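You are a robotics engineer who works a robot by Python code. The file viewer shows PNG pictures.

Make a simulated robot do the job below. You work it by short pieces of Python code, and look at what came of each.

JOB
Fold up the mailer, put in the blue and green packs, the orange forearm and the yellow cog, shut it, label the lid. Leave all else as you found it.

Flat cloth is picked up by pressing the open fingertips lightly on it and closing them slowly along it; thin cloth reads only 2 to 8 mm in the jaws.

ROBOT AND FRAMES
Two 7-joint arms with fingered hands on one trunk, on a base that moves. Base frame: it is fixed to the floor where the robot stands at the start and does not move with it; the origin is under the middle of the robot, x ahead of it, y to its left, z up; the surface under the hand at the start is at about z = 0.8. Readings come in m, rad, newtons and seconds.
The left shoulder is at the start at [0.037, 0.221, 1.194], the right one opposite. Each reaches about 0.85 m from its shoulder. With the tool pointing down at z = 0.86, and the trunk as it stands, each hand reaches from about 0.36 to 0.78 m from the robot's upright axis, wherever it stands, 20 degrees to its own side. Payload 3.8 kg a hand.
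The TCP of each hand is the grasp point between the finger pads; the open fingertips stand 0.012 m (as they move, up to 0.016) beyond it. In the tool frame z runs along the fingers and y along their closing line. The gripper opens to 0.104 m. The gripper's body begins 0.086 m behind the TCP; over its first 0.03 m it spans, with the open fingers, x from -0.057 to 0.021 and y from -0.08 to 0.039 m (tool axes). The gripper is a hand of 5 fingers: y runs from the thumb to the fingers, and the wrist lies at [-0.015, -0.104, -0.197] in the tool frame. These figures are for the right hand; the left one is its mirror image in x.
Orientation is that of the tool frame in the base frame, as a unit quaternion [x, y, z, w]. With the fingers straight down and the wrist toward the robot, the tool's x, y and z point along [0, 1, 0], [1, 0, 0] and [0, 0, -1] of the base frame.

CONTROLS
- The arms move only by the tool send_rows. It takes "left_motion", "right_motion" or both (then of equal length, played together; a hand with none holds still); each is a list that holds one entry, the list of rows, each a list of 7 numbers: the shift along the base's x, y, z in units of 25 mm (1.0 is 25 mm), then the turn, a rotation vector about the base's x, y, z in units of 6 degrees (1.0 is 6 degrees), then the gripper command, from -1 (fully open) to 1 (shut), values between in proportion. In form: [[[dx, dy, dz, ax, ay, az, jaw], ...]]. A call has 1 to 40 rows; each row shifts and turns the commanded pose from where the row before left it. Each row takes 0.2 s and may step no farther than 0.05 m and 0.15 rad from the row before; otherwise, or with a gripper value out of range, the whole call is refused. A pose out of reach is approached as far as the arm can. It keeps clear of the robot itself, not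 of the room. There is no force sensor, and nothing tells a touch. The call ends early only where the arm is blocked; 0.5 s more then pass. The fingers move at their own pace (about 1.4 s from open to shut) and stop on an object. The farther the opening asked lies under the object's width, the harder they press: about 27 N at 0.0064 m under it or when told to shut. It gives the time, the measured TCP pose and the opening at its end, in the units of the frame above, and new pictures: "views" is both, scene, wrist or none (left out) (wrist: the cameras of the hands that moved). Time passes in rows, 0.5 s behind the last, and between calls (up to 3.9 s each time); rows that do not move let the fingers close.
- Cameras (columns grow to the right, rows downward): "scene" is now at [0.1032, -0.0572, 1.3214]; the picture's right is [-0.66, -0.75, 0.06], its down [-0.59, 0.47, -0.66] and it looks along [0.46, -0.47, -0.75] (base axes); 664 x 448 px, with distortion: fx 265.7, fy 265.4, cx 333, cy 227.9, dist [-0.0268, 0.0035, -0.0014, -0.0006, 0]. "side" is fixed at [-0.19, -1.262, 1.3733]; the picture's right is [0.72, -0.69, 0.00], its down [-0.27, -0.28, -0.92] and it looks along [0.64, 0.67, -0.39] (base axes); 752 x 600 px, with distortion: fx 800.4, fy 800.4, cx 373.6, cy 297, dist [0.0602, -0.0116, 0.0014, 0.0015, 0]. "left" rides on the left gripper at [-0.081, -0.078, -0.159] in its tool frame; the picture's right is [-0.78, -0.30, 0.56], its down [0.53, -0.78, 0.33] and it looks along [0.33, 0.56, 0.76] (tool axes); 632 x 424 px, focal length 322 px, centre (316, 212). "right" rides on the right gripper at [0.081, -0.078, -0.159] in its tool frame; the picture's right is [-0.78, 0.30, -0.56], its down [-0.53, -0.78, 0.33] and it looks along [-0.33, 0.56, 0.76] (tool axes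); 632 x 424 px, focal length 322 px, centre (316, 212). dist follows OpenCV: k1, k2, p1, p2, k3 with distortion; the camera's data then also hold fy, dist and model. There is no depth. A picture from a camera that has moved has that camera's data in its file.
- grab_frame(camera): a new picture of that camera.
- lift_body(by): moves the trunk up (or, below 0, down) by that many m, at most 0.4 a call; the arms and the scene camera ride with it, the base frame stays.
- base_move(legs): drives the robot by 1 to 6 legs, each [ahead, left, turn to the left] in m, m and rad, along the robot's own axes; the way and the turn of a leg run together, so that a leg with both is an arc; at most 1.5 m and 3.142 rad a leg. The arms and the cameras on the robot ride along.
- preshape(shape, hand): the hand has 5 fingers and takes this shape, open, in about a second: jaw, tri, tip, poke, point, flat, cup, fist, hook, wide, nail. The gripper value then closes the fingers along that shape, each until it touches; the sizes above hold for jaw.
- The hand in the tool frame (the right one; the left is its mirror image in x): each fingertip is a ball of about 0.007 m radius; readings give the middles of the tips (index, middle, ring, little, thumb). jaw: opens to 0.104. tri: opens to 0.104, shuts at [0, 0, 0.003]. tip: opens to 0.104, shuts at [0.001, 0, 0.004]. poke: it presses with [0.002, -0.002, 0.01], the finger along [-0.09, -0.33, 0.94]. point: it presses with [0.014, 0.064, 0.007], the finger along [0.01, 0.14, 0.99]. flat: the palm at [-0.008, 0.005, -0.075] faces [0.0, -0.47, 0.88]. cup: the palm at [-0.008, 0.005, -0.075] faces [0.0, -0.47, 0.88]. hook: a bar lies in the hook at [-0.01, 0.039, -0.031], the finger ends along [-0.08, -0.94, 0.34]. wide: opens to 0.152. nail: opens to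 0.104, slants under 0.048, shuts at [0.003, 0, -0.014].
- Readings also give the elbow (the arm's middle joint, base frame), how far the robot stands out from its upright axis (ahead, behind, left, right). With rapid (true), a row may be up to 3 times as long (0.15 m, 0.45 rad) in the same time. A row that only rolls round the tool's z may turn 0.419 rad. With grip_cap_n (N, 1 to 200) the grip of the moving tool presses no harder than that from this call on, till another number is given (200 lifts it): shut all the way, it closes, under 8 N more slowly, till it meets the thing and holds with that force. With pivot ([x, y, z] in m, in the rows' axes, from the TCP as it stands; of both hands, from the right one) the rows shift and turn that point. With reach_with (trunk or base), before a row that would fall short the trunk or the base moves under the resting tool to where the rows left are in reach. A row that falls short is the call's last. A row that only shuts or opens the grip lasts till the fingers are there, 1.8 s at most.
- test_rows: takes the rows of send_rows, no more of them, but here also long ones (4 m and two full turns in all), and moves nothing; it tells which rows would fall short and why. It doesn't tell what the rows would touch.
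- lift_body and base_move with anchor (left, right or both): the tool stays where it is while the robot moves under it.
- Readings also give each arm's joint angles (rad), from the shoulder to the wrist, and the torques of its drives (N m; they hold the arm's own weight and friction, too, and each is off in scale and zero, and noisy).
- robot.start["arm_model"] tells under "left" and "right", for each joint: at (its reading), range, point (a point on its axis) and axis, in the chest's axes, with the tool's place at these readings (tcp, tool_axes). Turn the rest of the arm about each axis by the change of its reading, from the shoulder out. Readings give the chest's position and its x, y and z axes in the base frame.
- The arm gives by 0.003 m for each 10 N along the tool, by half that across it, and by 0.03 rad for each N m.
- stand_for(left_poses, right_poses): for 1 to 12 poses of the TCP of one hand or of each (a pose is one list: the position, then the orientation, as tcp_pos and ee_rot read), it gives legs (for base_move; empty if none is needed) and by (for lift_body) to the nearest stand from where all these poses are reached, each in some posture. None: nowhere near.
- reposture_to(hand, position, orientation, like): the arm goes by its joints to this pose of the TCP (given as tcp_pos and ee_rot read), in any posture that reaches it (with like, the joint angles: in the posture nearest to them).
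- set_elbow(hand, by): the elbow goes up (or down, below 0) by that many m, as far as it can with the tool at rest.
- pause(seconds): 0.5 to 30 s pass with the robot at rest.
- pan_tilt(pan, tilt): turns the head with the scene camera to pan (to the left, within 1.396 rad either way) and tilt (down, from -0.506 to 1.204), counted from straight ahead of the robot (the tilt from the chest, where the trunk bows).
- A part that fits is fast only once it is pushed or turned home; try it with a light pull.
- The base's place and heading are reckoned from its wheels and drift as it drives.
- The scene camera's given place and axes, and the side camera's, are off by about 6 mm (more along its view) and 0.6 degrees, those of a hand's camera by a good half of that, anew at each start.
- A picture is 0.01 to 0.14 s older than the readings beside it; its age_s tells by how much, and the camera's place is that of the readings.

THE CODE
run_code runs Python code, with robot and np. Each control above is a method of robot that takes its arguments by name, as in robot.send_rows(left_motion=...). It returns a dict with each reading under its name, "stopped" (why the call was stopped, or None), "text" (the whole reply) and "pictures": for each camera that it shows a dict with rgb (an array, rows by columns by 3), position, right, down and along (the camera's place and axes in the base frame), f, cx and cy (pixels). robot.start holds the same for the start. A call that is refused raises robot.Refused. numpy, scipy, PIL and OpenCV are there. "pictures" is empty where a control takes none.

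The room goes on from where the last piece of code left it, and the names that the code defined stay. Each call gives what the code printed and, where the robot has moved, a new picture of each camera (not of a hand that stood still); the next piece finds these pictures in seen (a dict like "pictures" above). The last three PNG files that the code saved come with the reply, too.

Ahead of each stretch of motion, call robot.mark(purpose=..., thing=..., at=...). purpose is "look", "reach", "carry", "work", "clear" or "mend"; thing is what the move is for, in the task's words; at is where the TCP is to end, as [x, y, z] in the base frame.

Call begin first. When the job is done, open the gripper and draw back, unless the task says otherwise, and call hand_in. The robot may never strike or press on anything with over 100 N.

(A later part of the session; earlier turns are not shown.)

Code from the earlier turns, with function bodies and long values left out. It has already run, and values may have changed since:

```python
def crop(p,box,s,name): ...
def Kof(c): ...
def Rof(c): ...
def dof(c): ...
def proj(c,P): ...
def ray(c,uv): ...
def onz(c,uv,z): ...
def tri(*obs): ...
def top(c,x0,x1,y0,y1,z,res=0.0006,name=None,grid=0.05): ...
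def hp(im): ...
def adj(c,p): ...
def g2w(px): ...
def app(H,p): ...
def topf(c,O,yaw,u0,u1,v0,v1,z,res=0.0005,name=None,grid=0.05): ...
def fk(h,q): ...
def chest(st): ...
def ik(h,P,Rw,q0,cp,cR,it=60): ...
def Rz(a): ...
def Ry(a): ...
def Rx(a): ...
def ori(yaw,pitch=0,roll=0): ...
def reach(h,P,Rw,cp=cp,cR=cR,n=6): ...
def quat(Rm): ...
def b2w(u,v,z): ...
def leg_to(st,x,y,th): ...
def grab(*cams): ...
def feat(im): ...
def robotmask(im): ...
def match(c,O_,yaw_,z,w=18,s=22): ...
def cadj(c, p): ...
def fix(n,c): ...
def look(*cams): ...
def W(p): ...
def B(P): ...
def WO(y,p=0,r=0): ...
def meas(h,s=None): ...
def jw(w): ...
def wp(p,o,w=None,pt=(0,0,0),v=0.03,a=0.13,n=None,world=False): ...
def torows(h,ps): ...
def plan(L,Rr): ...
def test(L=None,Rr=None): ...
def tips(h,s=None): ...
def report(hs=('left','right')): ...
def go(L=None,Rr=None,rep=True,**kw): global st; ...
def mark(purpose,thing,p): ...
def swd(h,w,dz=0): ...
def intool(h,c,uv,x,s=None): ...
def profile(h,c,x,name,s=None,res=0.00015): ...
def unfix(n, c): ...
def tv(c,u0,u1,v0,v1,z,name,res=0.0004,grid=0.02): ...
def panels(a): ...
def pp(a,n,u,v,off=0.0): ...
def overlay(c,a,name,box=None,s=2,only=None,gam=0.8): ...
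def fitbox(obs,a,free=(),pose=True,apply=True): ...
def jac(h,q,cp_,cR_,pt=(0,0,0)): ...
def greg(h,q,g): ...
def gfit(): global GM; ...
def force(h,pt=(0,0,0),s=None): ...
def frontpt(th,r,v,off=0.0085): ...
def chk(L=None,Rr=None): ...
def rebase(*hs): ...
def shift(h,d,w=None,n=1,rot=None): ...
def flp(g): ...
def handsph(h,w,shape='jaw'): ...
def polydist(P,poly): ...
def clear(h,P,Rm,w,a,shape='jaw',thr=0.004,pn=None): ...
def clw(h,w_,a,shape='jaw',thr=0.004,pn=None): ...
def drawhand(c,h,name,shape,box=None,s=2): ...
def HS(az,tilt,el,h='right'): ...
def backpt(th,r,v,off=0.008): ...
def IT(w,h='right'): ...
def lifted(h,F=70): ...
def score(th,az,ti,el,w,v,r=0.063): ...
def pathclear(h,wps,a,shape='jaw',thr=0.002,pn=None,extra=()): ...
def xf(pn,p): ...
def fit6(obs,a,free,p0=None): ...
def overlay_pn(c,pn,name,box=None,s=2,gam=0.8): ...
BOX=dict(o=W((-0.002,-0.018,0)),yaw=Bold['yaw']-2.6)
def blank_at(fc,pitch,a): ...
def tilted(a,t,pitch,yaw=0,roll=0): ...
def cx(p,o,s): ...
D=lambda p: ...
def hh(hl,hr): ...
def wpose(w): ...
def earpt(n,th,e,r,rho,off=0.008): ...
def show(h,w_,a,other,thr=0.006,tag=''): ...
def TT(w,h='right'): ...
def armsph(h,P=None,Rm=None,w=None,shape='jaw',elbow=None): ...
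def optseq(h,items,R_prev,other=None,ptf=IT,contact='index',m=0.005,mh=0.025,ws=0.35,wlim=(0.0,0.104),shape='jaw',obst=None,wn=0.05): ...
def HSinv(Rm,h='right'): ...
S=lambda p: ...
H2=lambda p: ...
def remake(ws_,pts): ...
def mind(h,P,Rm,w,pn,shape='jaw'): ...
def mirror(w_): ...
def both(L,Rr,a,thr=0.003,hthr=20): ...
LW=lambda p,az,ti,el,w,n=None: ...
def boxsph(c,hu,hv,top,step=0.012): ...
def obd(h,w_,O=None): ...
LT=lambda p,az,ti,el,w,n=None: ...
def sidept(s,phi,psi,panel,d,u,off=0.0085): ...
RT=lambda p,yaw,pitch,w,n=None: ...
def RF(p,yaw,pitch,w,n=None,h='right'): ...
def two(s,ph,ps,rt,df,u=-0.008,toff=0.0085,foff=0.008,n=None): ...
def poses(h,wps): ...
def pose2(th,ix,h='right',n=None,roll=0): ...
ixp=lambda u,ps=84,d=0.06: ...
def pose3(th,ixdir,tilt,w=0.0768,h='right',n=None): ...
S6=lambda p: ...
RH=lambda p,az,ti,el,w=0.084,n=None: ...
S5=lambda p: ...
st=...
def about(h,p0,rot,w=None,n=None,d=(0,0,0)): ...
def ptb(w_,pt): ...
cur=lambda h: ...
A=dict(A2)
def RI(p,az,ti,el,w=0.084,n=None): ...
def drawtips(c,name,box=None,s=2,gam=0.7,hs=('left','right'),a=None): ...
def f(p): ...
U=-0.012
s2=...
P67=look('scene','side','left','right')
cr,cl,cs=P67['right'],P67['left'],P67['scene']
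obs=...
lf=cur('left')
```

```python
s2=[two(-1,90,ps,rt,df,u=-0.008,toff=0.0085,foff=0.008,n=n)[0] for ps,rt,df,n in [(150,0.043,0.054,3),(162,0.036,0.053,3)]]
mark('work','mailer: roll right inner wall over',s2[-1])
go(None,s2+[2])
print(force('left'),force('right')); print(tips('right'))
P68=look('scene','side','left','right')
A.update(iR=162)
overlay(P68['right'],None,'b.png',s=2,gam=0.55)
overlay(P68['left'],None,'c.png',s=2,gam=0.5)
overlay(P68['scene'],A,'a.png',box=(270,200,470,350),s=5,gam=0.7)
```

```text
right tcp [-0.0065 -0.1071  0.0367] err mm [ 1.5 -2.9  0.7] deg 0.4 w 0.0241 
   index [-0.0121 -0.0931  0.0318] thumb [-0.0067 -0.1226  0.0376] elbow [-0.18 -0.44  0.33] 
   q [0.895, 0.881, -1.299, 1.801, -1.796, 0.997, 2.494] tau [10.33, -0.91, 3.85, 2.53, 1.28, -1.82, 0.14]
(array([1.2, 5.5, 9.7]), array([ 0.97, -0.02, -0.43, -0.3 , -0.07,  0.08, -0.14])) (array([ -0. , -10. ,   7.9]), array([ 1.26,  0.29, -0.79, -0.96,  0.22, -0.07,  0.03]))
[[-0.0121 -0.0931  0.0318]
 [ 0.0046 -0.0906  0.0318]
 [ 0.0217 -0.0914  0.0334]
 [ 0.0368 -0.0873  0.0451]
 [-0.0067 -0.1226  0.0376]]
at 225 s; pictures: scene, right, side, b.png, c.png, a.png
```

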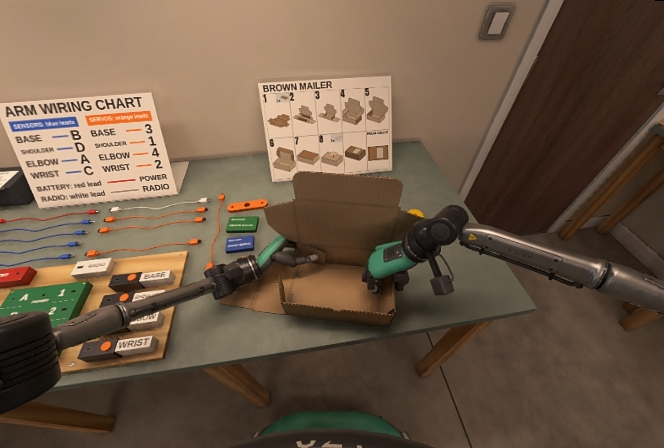

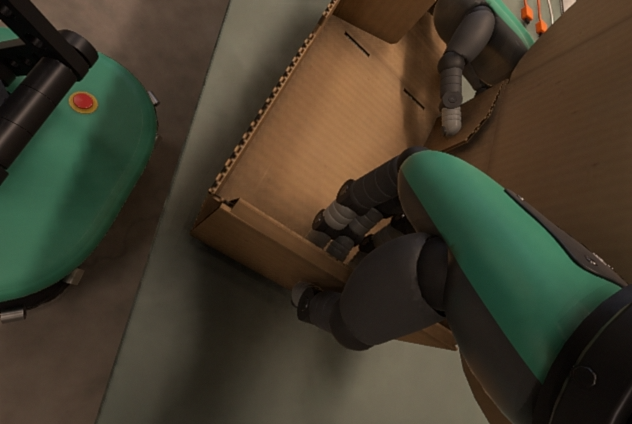

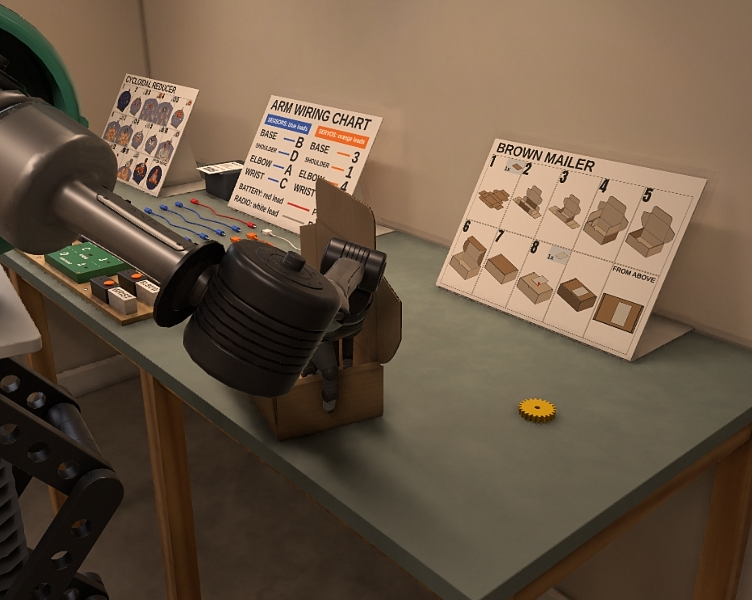

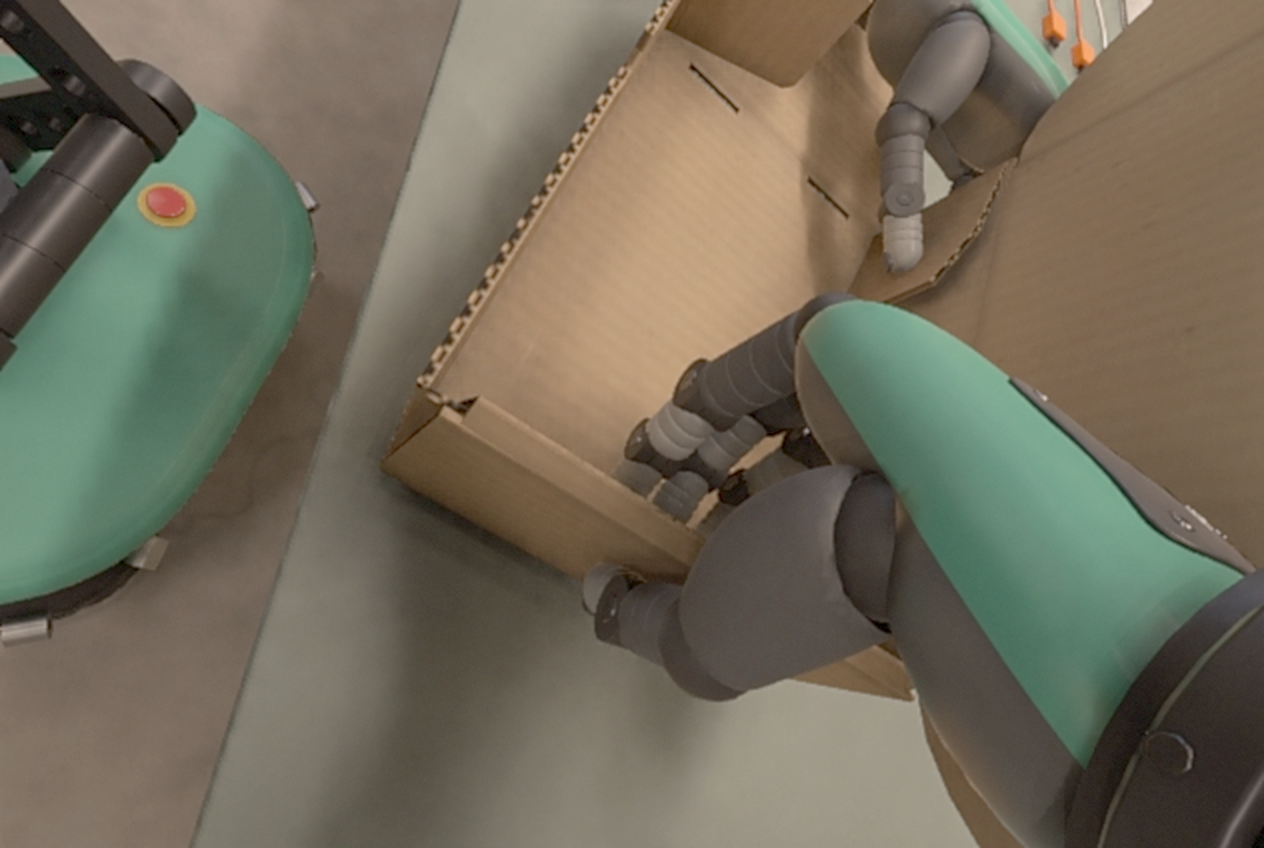

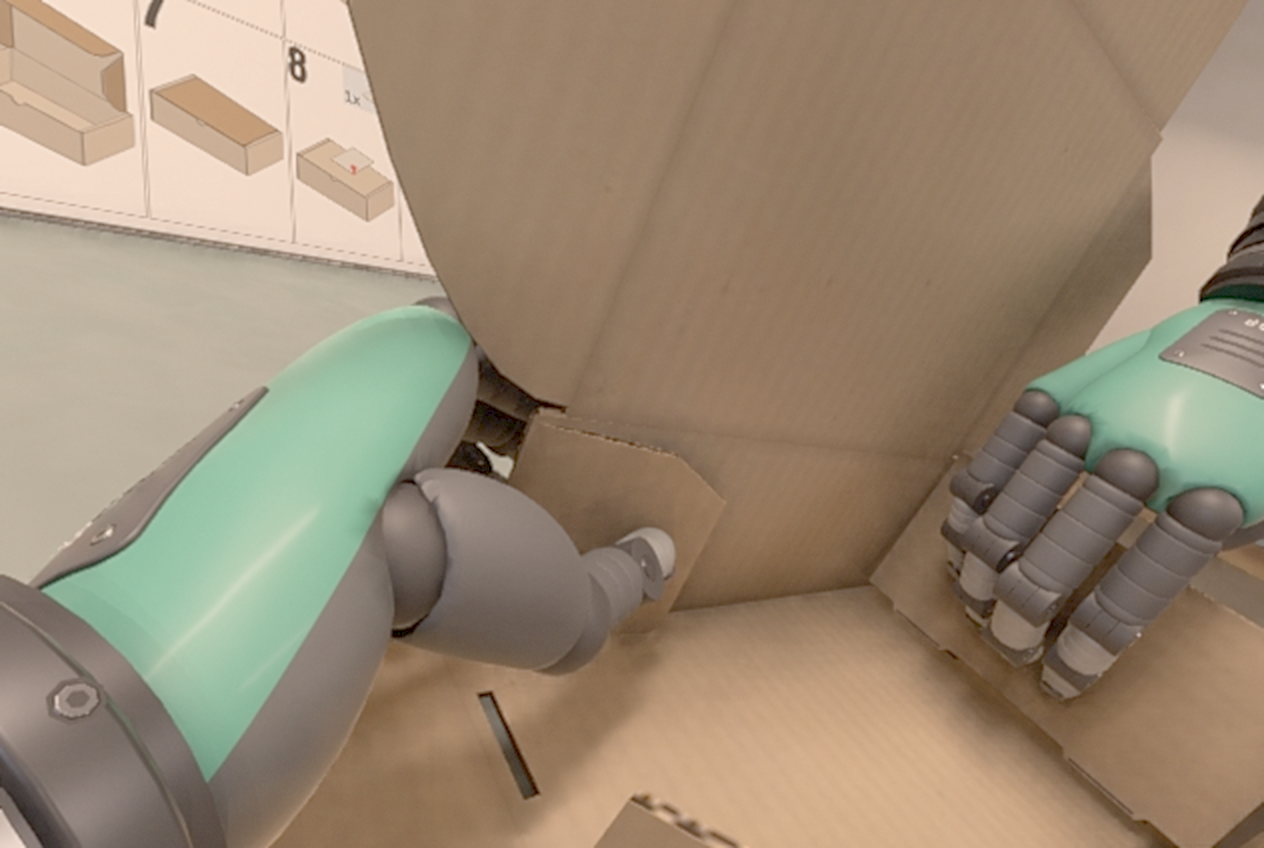

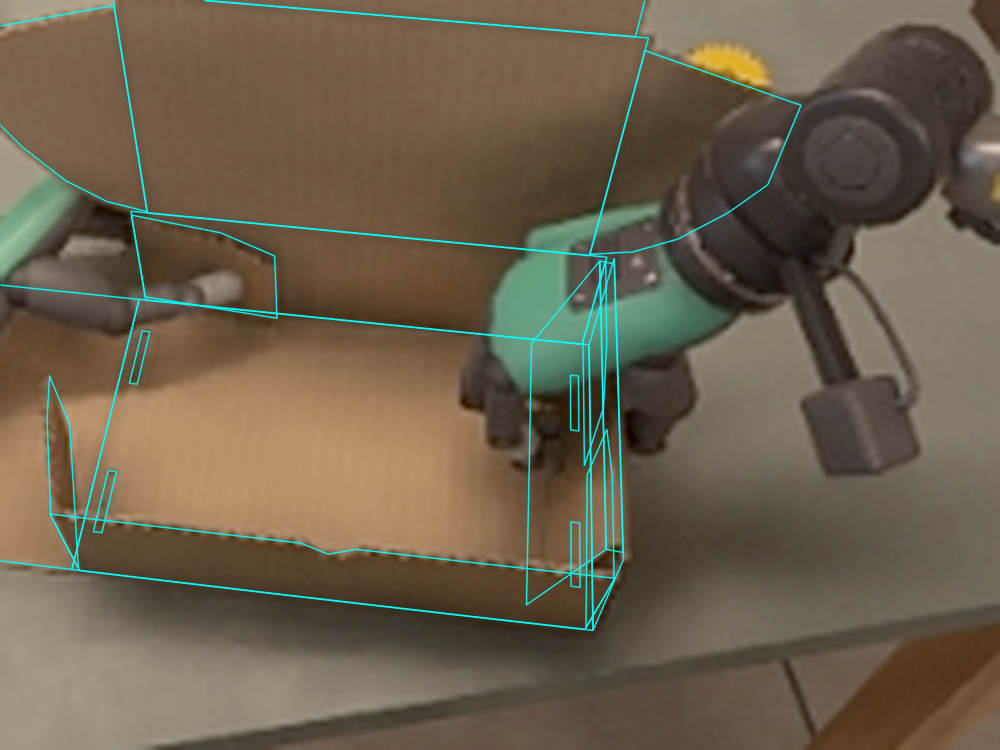

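```python
def RC(p,yaw,pitch,w,n=None): return wp(p,(yaw,pitch),w,n=n)
s2=[RC((-0.008,-0.1105,0.031),90,-8,0.015,n=3),RC((-0.008,-0.1135,0.027),90,-6,0.005,n=3)]
for w_ in s2: w=wpose(w_)[2]; show('right',w_,dict(A,iR=178),lf,thr=0.005,tag=str(ptb(w_,IT(w,'right')).round(3))+str(ptb(w_,TT(w)).round(3)))
mark('work','mailer: press right inner wall out against the ears',s2[-1])
go(None,s2+[3])
print(force('left'),force('right')); print(tips('right'))
P69=look('scene','side','left','right')
A.update(iR=180)
overlay(P69['right'],None,'b.png',s=2,gam=0.55)
overlay(P69['left'],None,'c.png',box=(400,200,632,424),s=5,gam=0.5)
overlay(P69['scene'],A,'a.png',box=(270,200,470,350),s=5,gam=0.7)
```

```text
[-0.014 -0.097  0.025][-0.008 -0.126  0.03 ] [-0.008 -0.111  0.031] 0.434 (126, 'index_tip', 'little') {'eFR:thumb_tip': 5, 'oR:thumb': 2, 'oR:thumb_tip': 1, 'iR:ring_tip': 4, 'iR:middle_tip': 3, 'iR:index_tip': 3}
[-0.014 -0.104  0.022][-0.008 -0.124  0.025] [-0.008 -0.114  0.027] 0.436 (132, 'index_tip', 'little') {'eFR:middle_tip': 4, 'eFR:index_tip': 1, 'eFR:thumb_tip': 3, 'eBR:ring_tip': 1, 'eBR:middle_tip': 0, 'eBR:little_tip': 2, 'oR:index_tip': 4, 'oR:ring_tip': 4, 'oR:middle_tip': 4, 'oR:thumb': 2, 'oR:thumb_tip': -1, 'iR:index': 2, 'iR:little': 4, 'iR:index_tip': -5, 'iR:ring_tip': -4, 'iR:middle_tip': -5, 'iR:ring': 2, 'iR:middle': 1, 'iR:little_tip': -2}
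right tcp [-0.0042 -0.1147  0.0316] err mm [ 3.8 -1.2  4.6] deg 0.7 w 0.0157 
   index [-0.0108 -0.1041  0.0273] thumb [-0.0051 -0.1232  0.0331] elbow [-0.19 -0.44  0.33] 
   q [0.852, 0.923, -1.272, 1.791, -1.719, 0.929, 2.389] tau [7.04, 0.71, 2.17, 1.36, 0.52, -1.04, 0.06]
(array([3. , 4.9, 9.1]), array([ 0.48,  0.17, -0.3 ,  0.1 ,  0.01,  0.03, -0.13])) (array([-0.6, -8.1, 14. ]), array([ 0.43, -0.04, -0.24, -0.38,  0.06, -0.01,  0.04]))
[[-0.0108 -0.1041  0.0273]
 [ 0.0067 -0.1028  0.0282]
 [ 0.0231 -0.1025  0.0306]
 [ 0.0388 -0.0992  0.0418]
 [-0.0051 -0.1232  0.0331]]
at 227 s; pictures: scene, right, side, b.png, c.png, a.png
```

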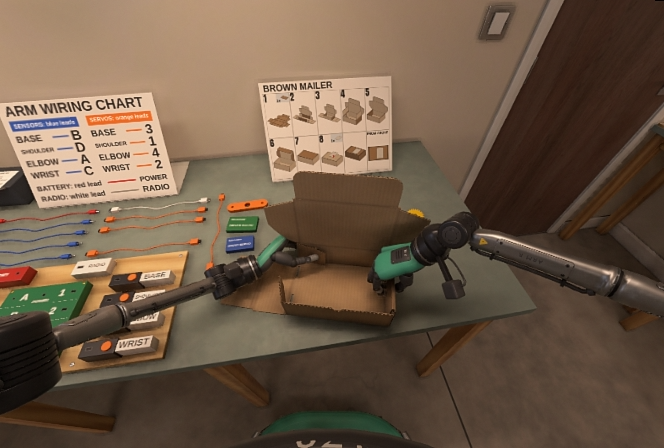

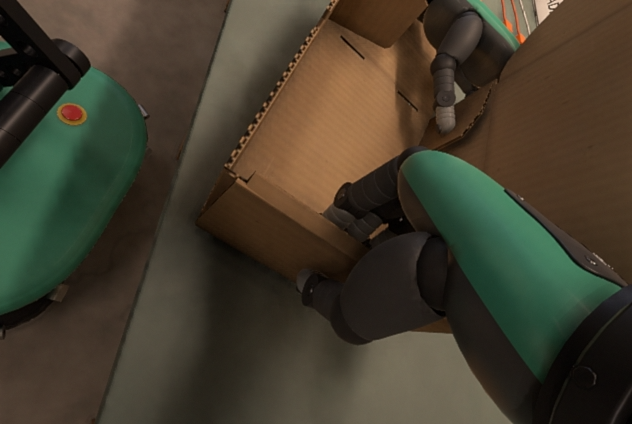

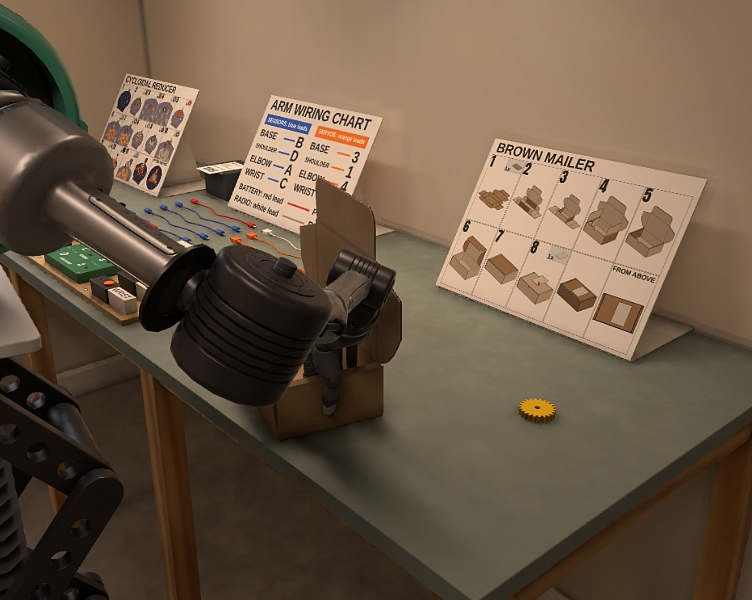

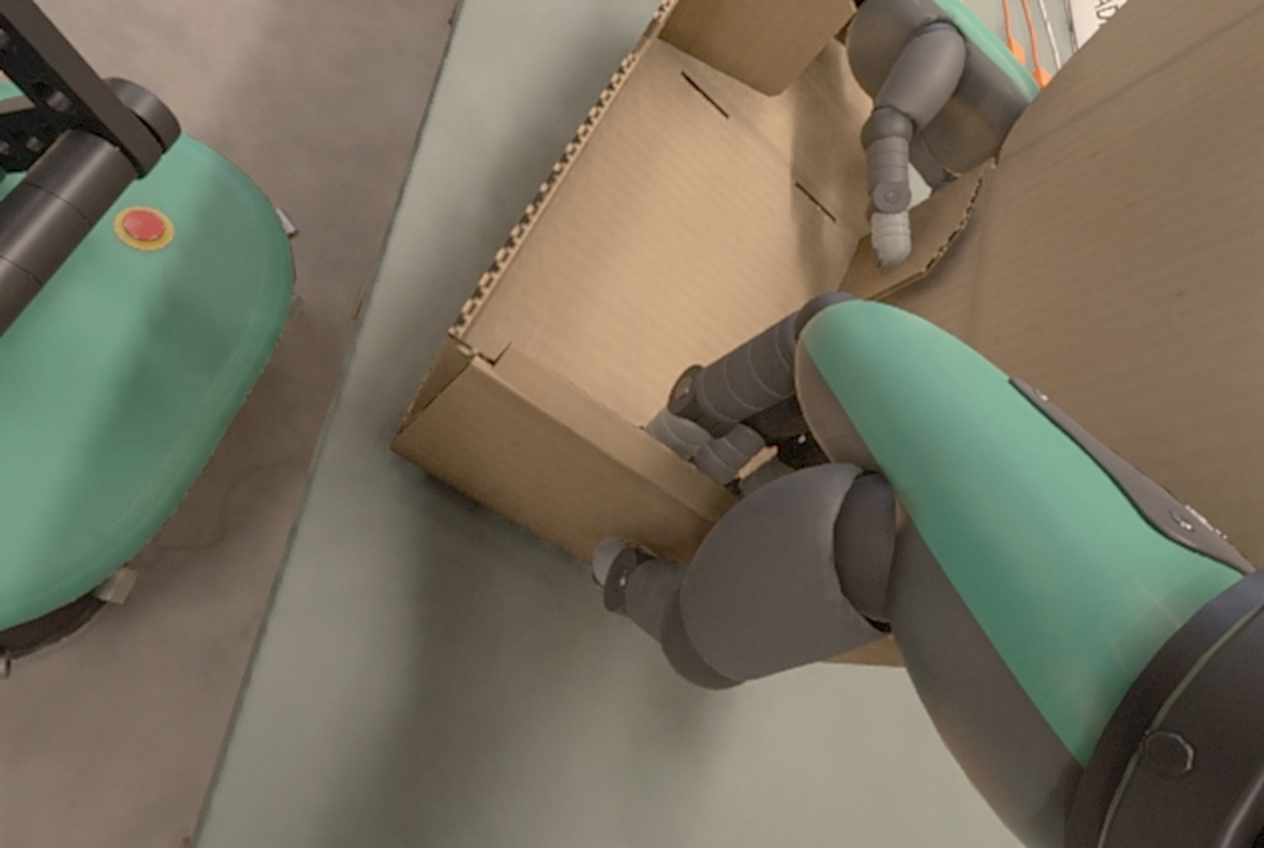

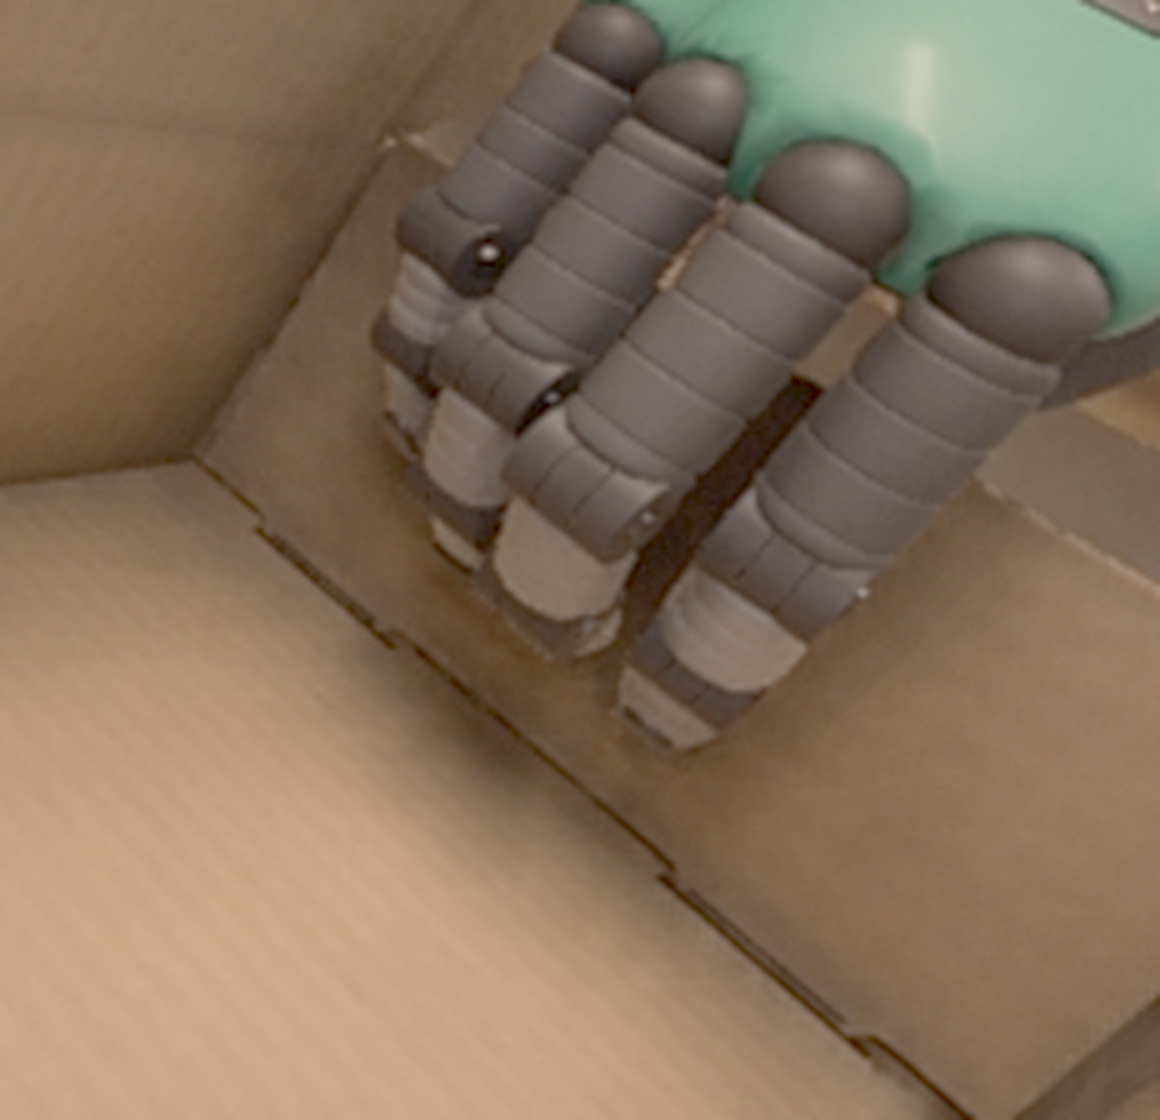

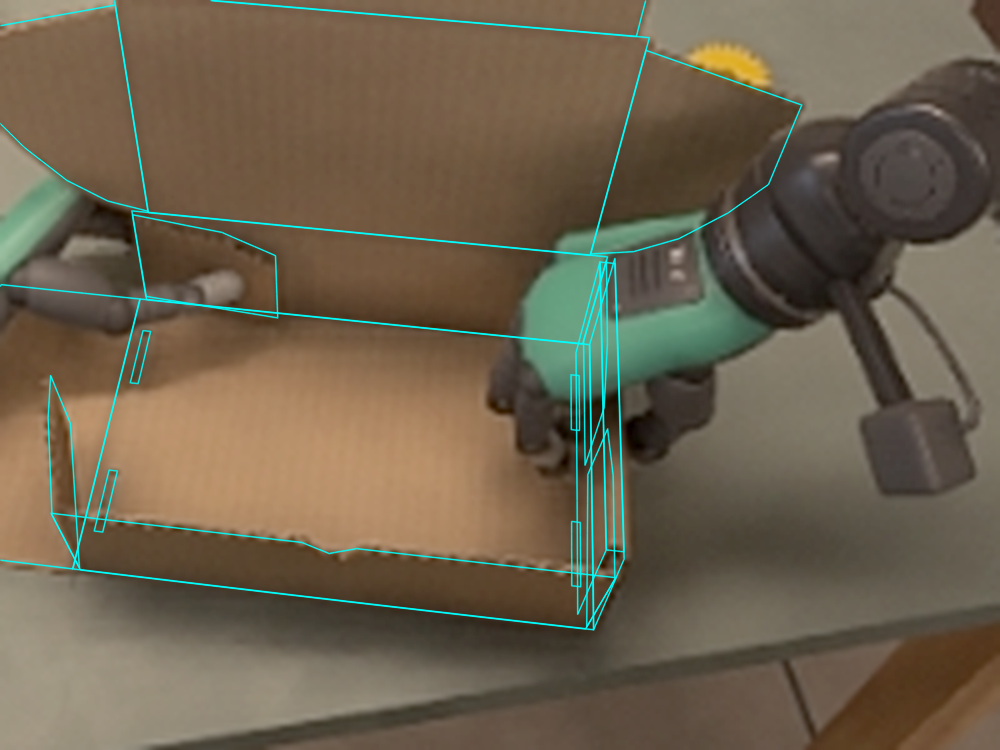

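```python
print(st['text']); print([k for k in st.keys()])
c=look('left')['left']
overlay(c,None,'c.png',box=(435,285,505,355),s=13,gam=0.5)
overlay(c,None,'b.png',box=(520,355,600,424),s=13,gam=0.5)
```

```text
time: 226.9
left_tcp_pos: [0.5246, -0.4144, 0.8412]
left_ee_rot: [0.73, 0.362, -0.374, 0.444]
left_grip_width: 0.0107
left_shape: jaw
left_fingertips: [[-0.0045, 0.0153, 0.0029], [0.0113, 0.0094, 0.0025], [0.0276, 0.0072, 0.0003], [0.0417, 0.0109, -0.0121], [-0.0014, -0.006, 0.0016]]
left_joint angles: [0.698, 0.639, -1.388, 1.129, 0.354, 0.71, 1.571]
left_joint torques: [6.91, 1.03, 1.08, 3.66, -0.98, 0.06, -0.27]
left_elbow: [0.2929, -0.0239, 1.0614]
right_tcp_pos: [0.4001, -0.5636, 0.833]
right_ee_rot: [0.163, 0.985, -0.056, -0.005]
right_grip_width: 0.0157
right_shape: jaw
right_fingertips: [[0.0067, 0.011, 0.003], [-0.0108, 0.0122, 0.0021], [-0.0272, 0.0123, -0.0001], [-0.043, 0.0144, -0.0115], [0.0009, -0.0086, -0.0005]]
right_joint angles: [0.852, 0.923, -1.272, 1.791, -1.719, 0.929, 2.389]
right_joint torques: [7.04, 0.71, 2.17, 1.36, 0.52, -1.04, 0.06]
right_elbow: [0.1198, -0.8168, 1.1275]
right joints allow a turn about the tool's z of: [0.349, -5.76]
trunk travel left (down, up): [-0.329, 0.127]
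robot x, y, heading: [0.0374, -0.3527, -0.206]
stands out: [0.543, 0.371, 0.442, 0.51]
chest position: [0.0219, -0.3494, 1.2581]
chest axes: [[0.9778, -0.2051, -0.0429], [0.2052, 0.9787, -0.0001], [0.042, -0.0087, 0.9991]]
head pan, tilt: [0.0, 0.799]
['stopped', 'text', 'time', 'left_tcp_pos', 'left_ee_rot', 'left_grip_width', 'left_shape', 'left_fingertips', 'left_joint angles', 'left_joint torques', 'left_elbow', 'right_tcp_pos', 'right_ee_rot', 'right_grip_width', 'right_shape', 'right_fingertips', 'right_joint angles', 'right_joint torques', 'right_elbow', "right joints allow a turn about the tool's z of", 'trunk travel left (down, up)', 'robot x, y, heading', 'stands out', 'chest position', 'chest axes', 'head pan, tilt', 'pictures']
at 227 s; pictures: c.png, b.png
```

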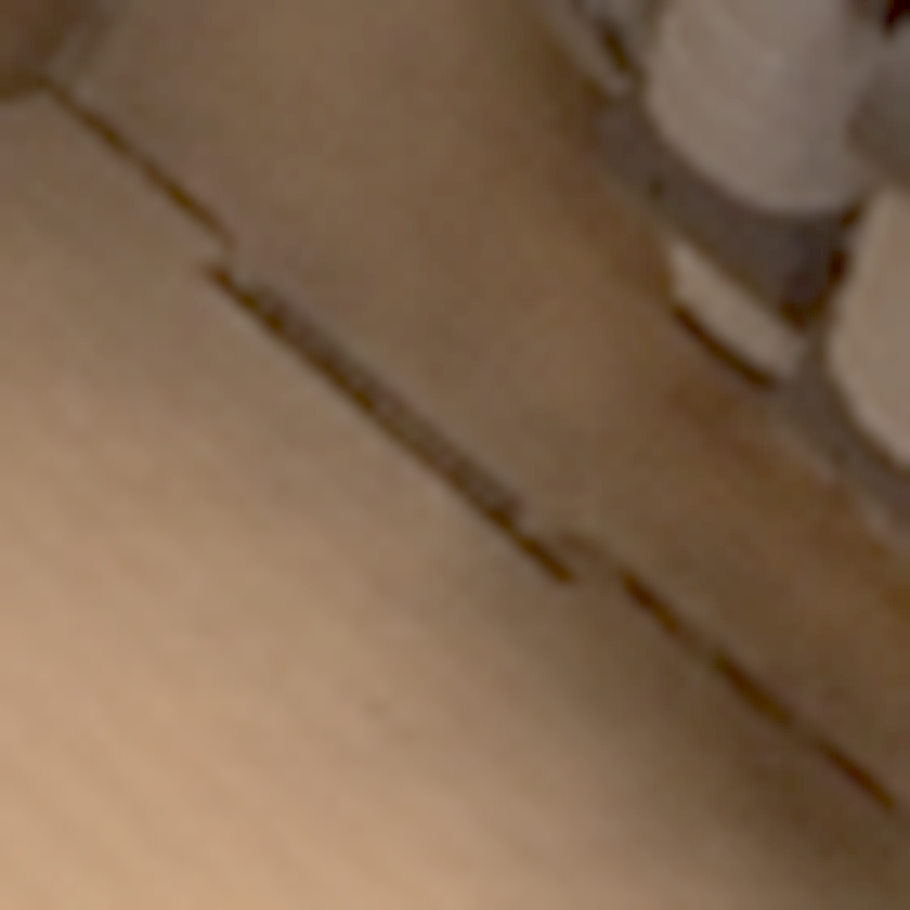

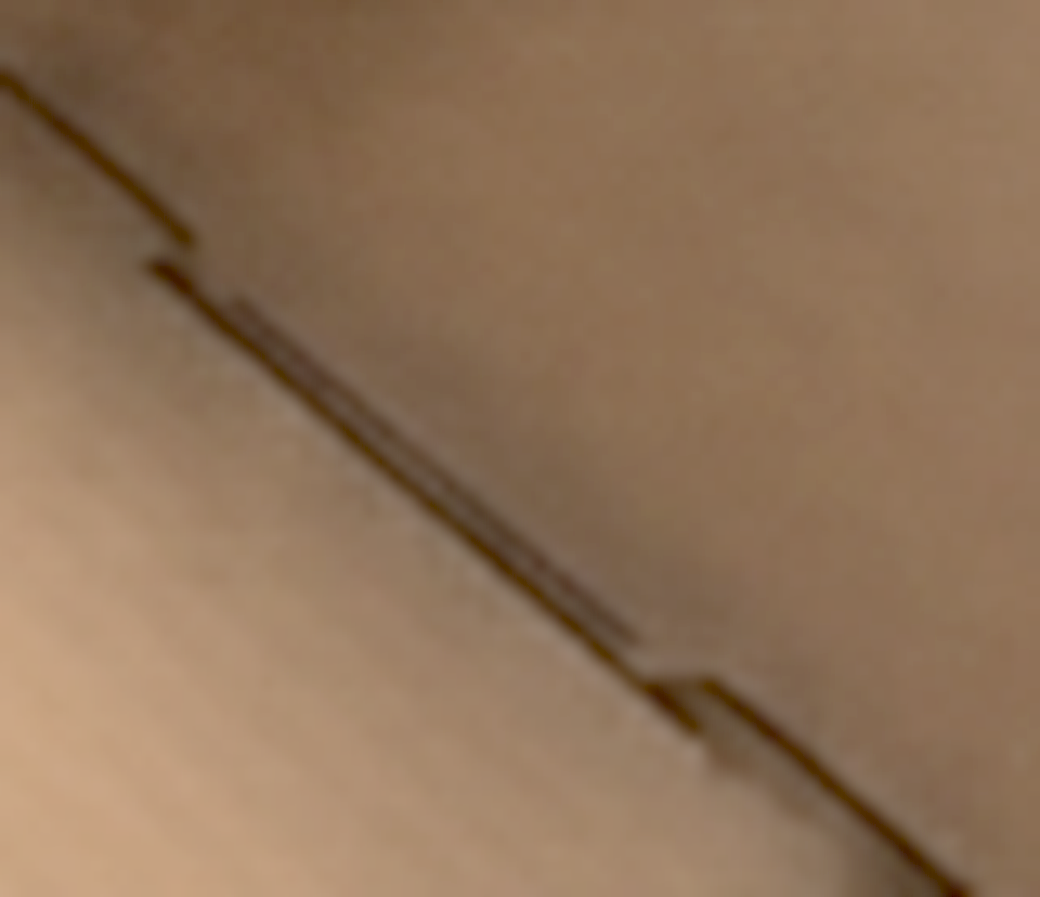

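```python
w_=RC((-0.006,-0.1105,0.032),90,-6,0.024,n=2)
mark('work','mailer: check that the right tabs hold',w_)
go(None,[w_,2])
print(force('left'),force('right')); print(tips('right'))
P70=look('scene','side','left','right')
overlay(P70['right'],None,'b.png',s=2,gam=0.55)
overlay(P70['left'],None,'c.png',box=(400,200,632,424),s=5,gam=0.5)
print(st['text'][-300:])
```

```text
right tcp [-0.0052 -0.1094  0.0329] err mm [0.8 1.1 0.9] deg 0.4 w 0.0255 
   index [-0.012  -0.0938  0.0284] thumb [-0.0059 -0.1236  0.0338] elbow [-0.19 -0.44  0.32] 
   q [0.855, 0.913, -1.274, 1.785, -1.721, 0.932, 2.396] tau [12.47, 2.66, 5.17, 1.47, 0.41, -0.92, 0.02]
(array([2. , 3.9, 9. ]), array([ 0.53,  0.11, -0.01, -0.02, -0.09,  0.03, -0.11])) (array([-1.5, -2.9,  2.9]), array([ 1.53, -0.31, -0.95, -0.55,  0.08,  0.02,  0.02]))
[[-0.012  -0.0938  0.0284]
 [ 0.0055 -0.0932  0.0294]
 [ 0.0214 -0.0943  0.031 ]
 [ 0.0376 -0.0903  0.0433]
 [-0.0059 -0.1236  0.0338]]
6]
trunk travel left (down, up): [-0.329, 0.127]
robot x, y, heading: [0.0374, -0.3527, -0.206]
stands out: [0.543, 0.371, 0.443, 0.508]
chest position: [0.0221, -0.3485, 1.2583]
chest axes: [[0.9778, -0.205, -0.0436], [0.2052, 0.9787, -0.0005], [0.0428, -0.0085, 0.999]]
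head pan, tilt: [0.0, 0.799]
at 228 s; pictures: scene, right, side, b.png, c.png
```

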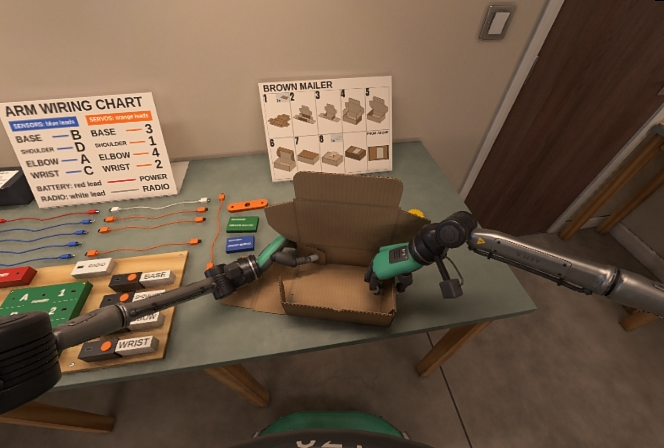

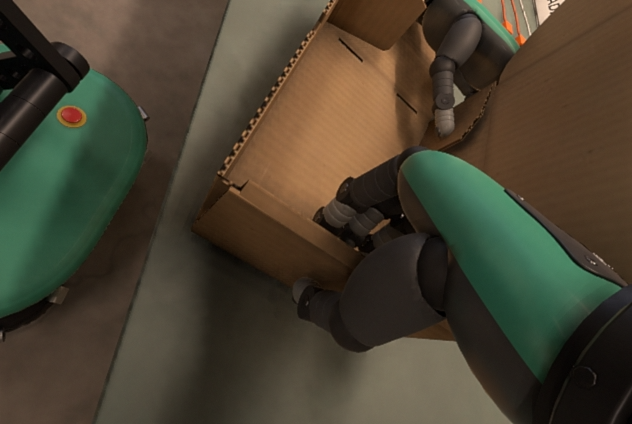

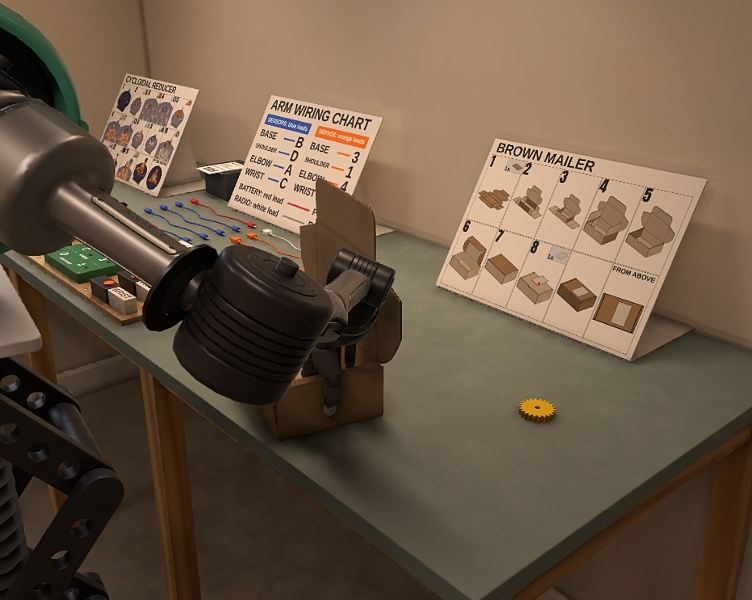

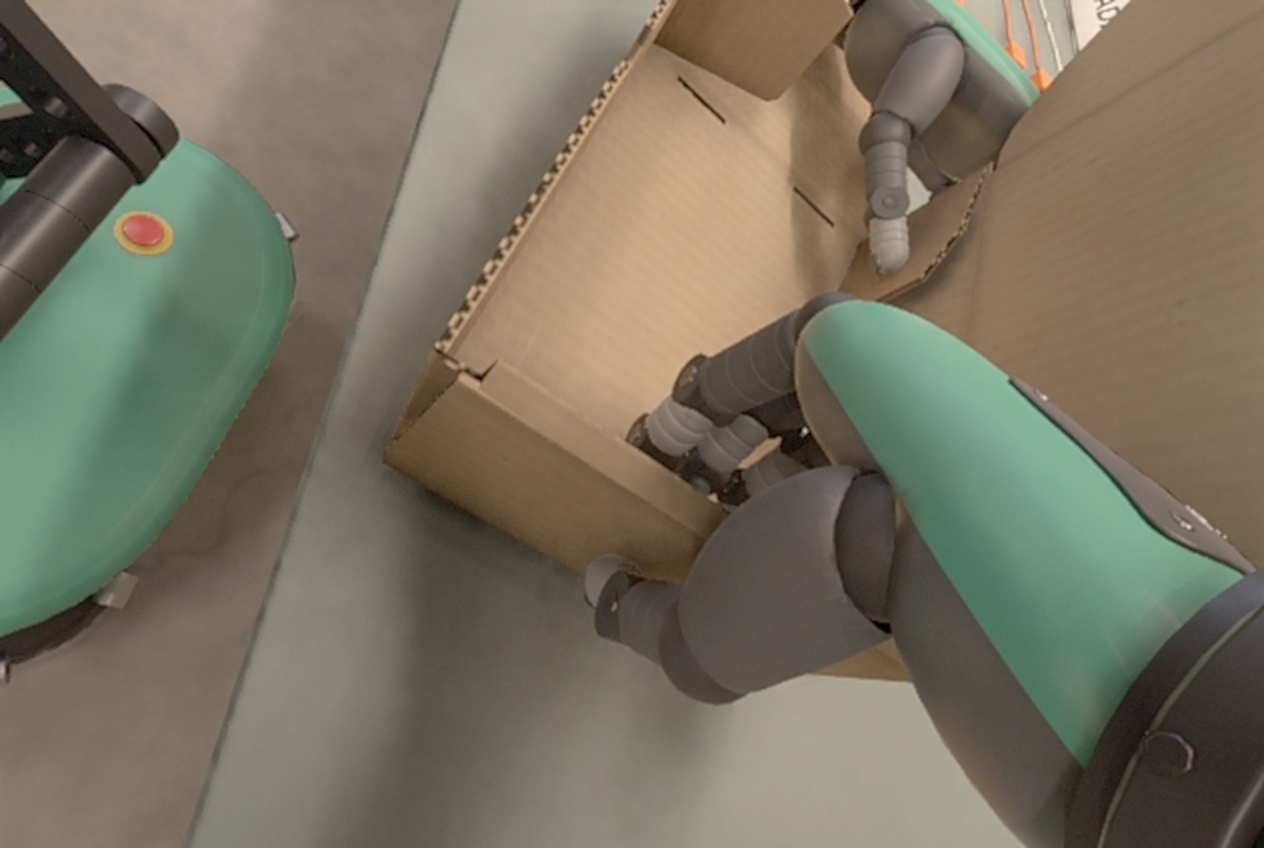

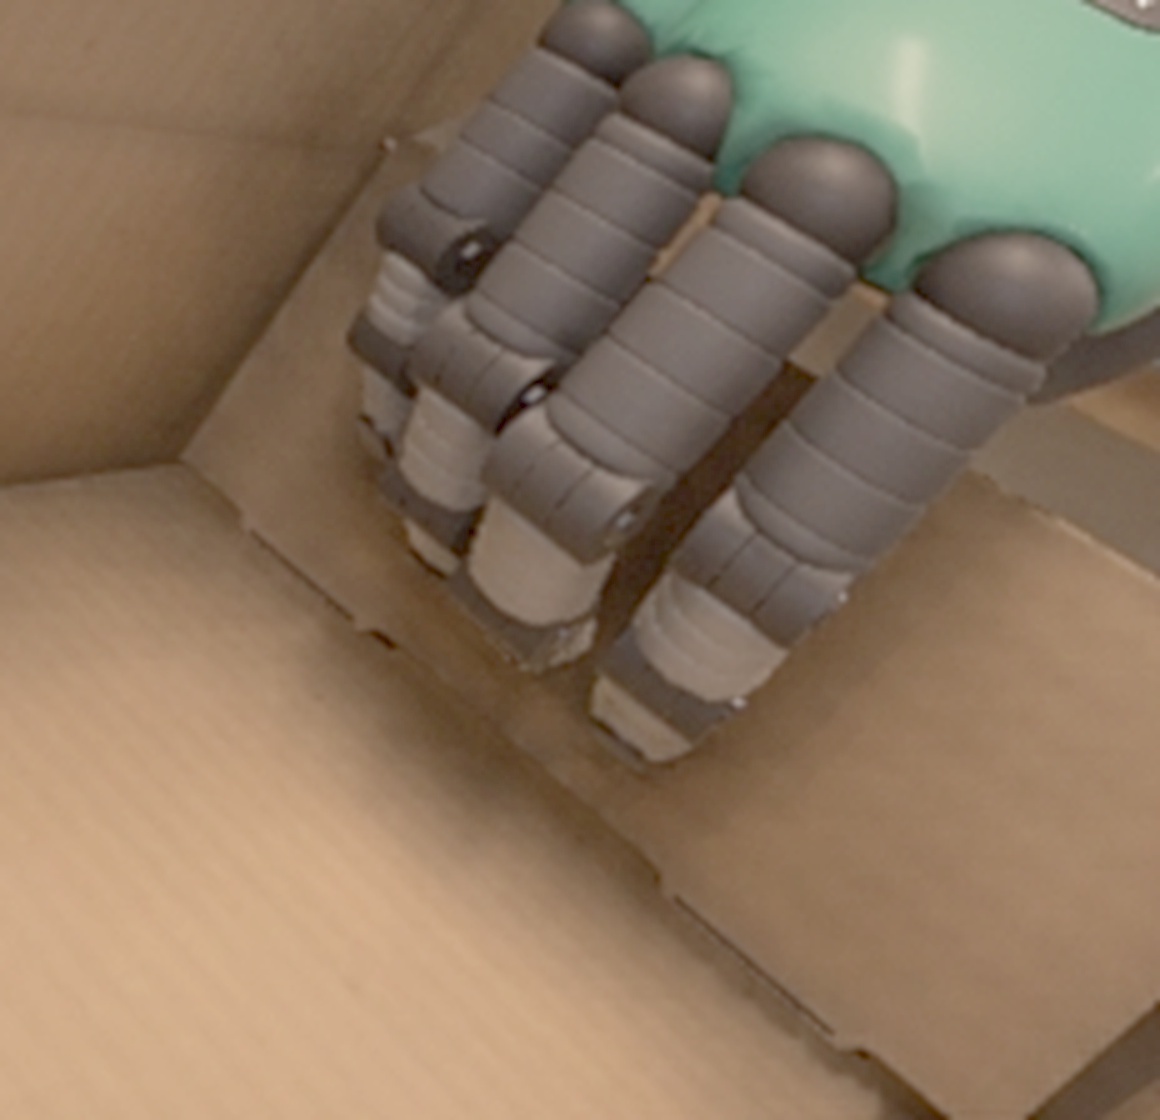

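```python
overlay(P69['right'],None,'a.png',box=(190,140,290,240),s=10,gam=0.55)
overlay(P70['right'],None,'b.png',box=(190,140,290,240),s=10,gam=0.55)
overlay(P69['side'],None,'c.png',box=(240,340,400,450),s=7,gam=0.5)
```

```text
at 228 s; pictures: a.png, b.png, c.png
```

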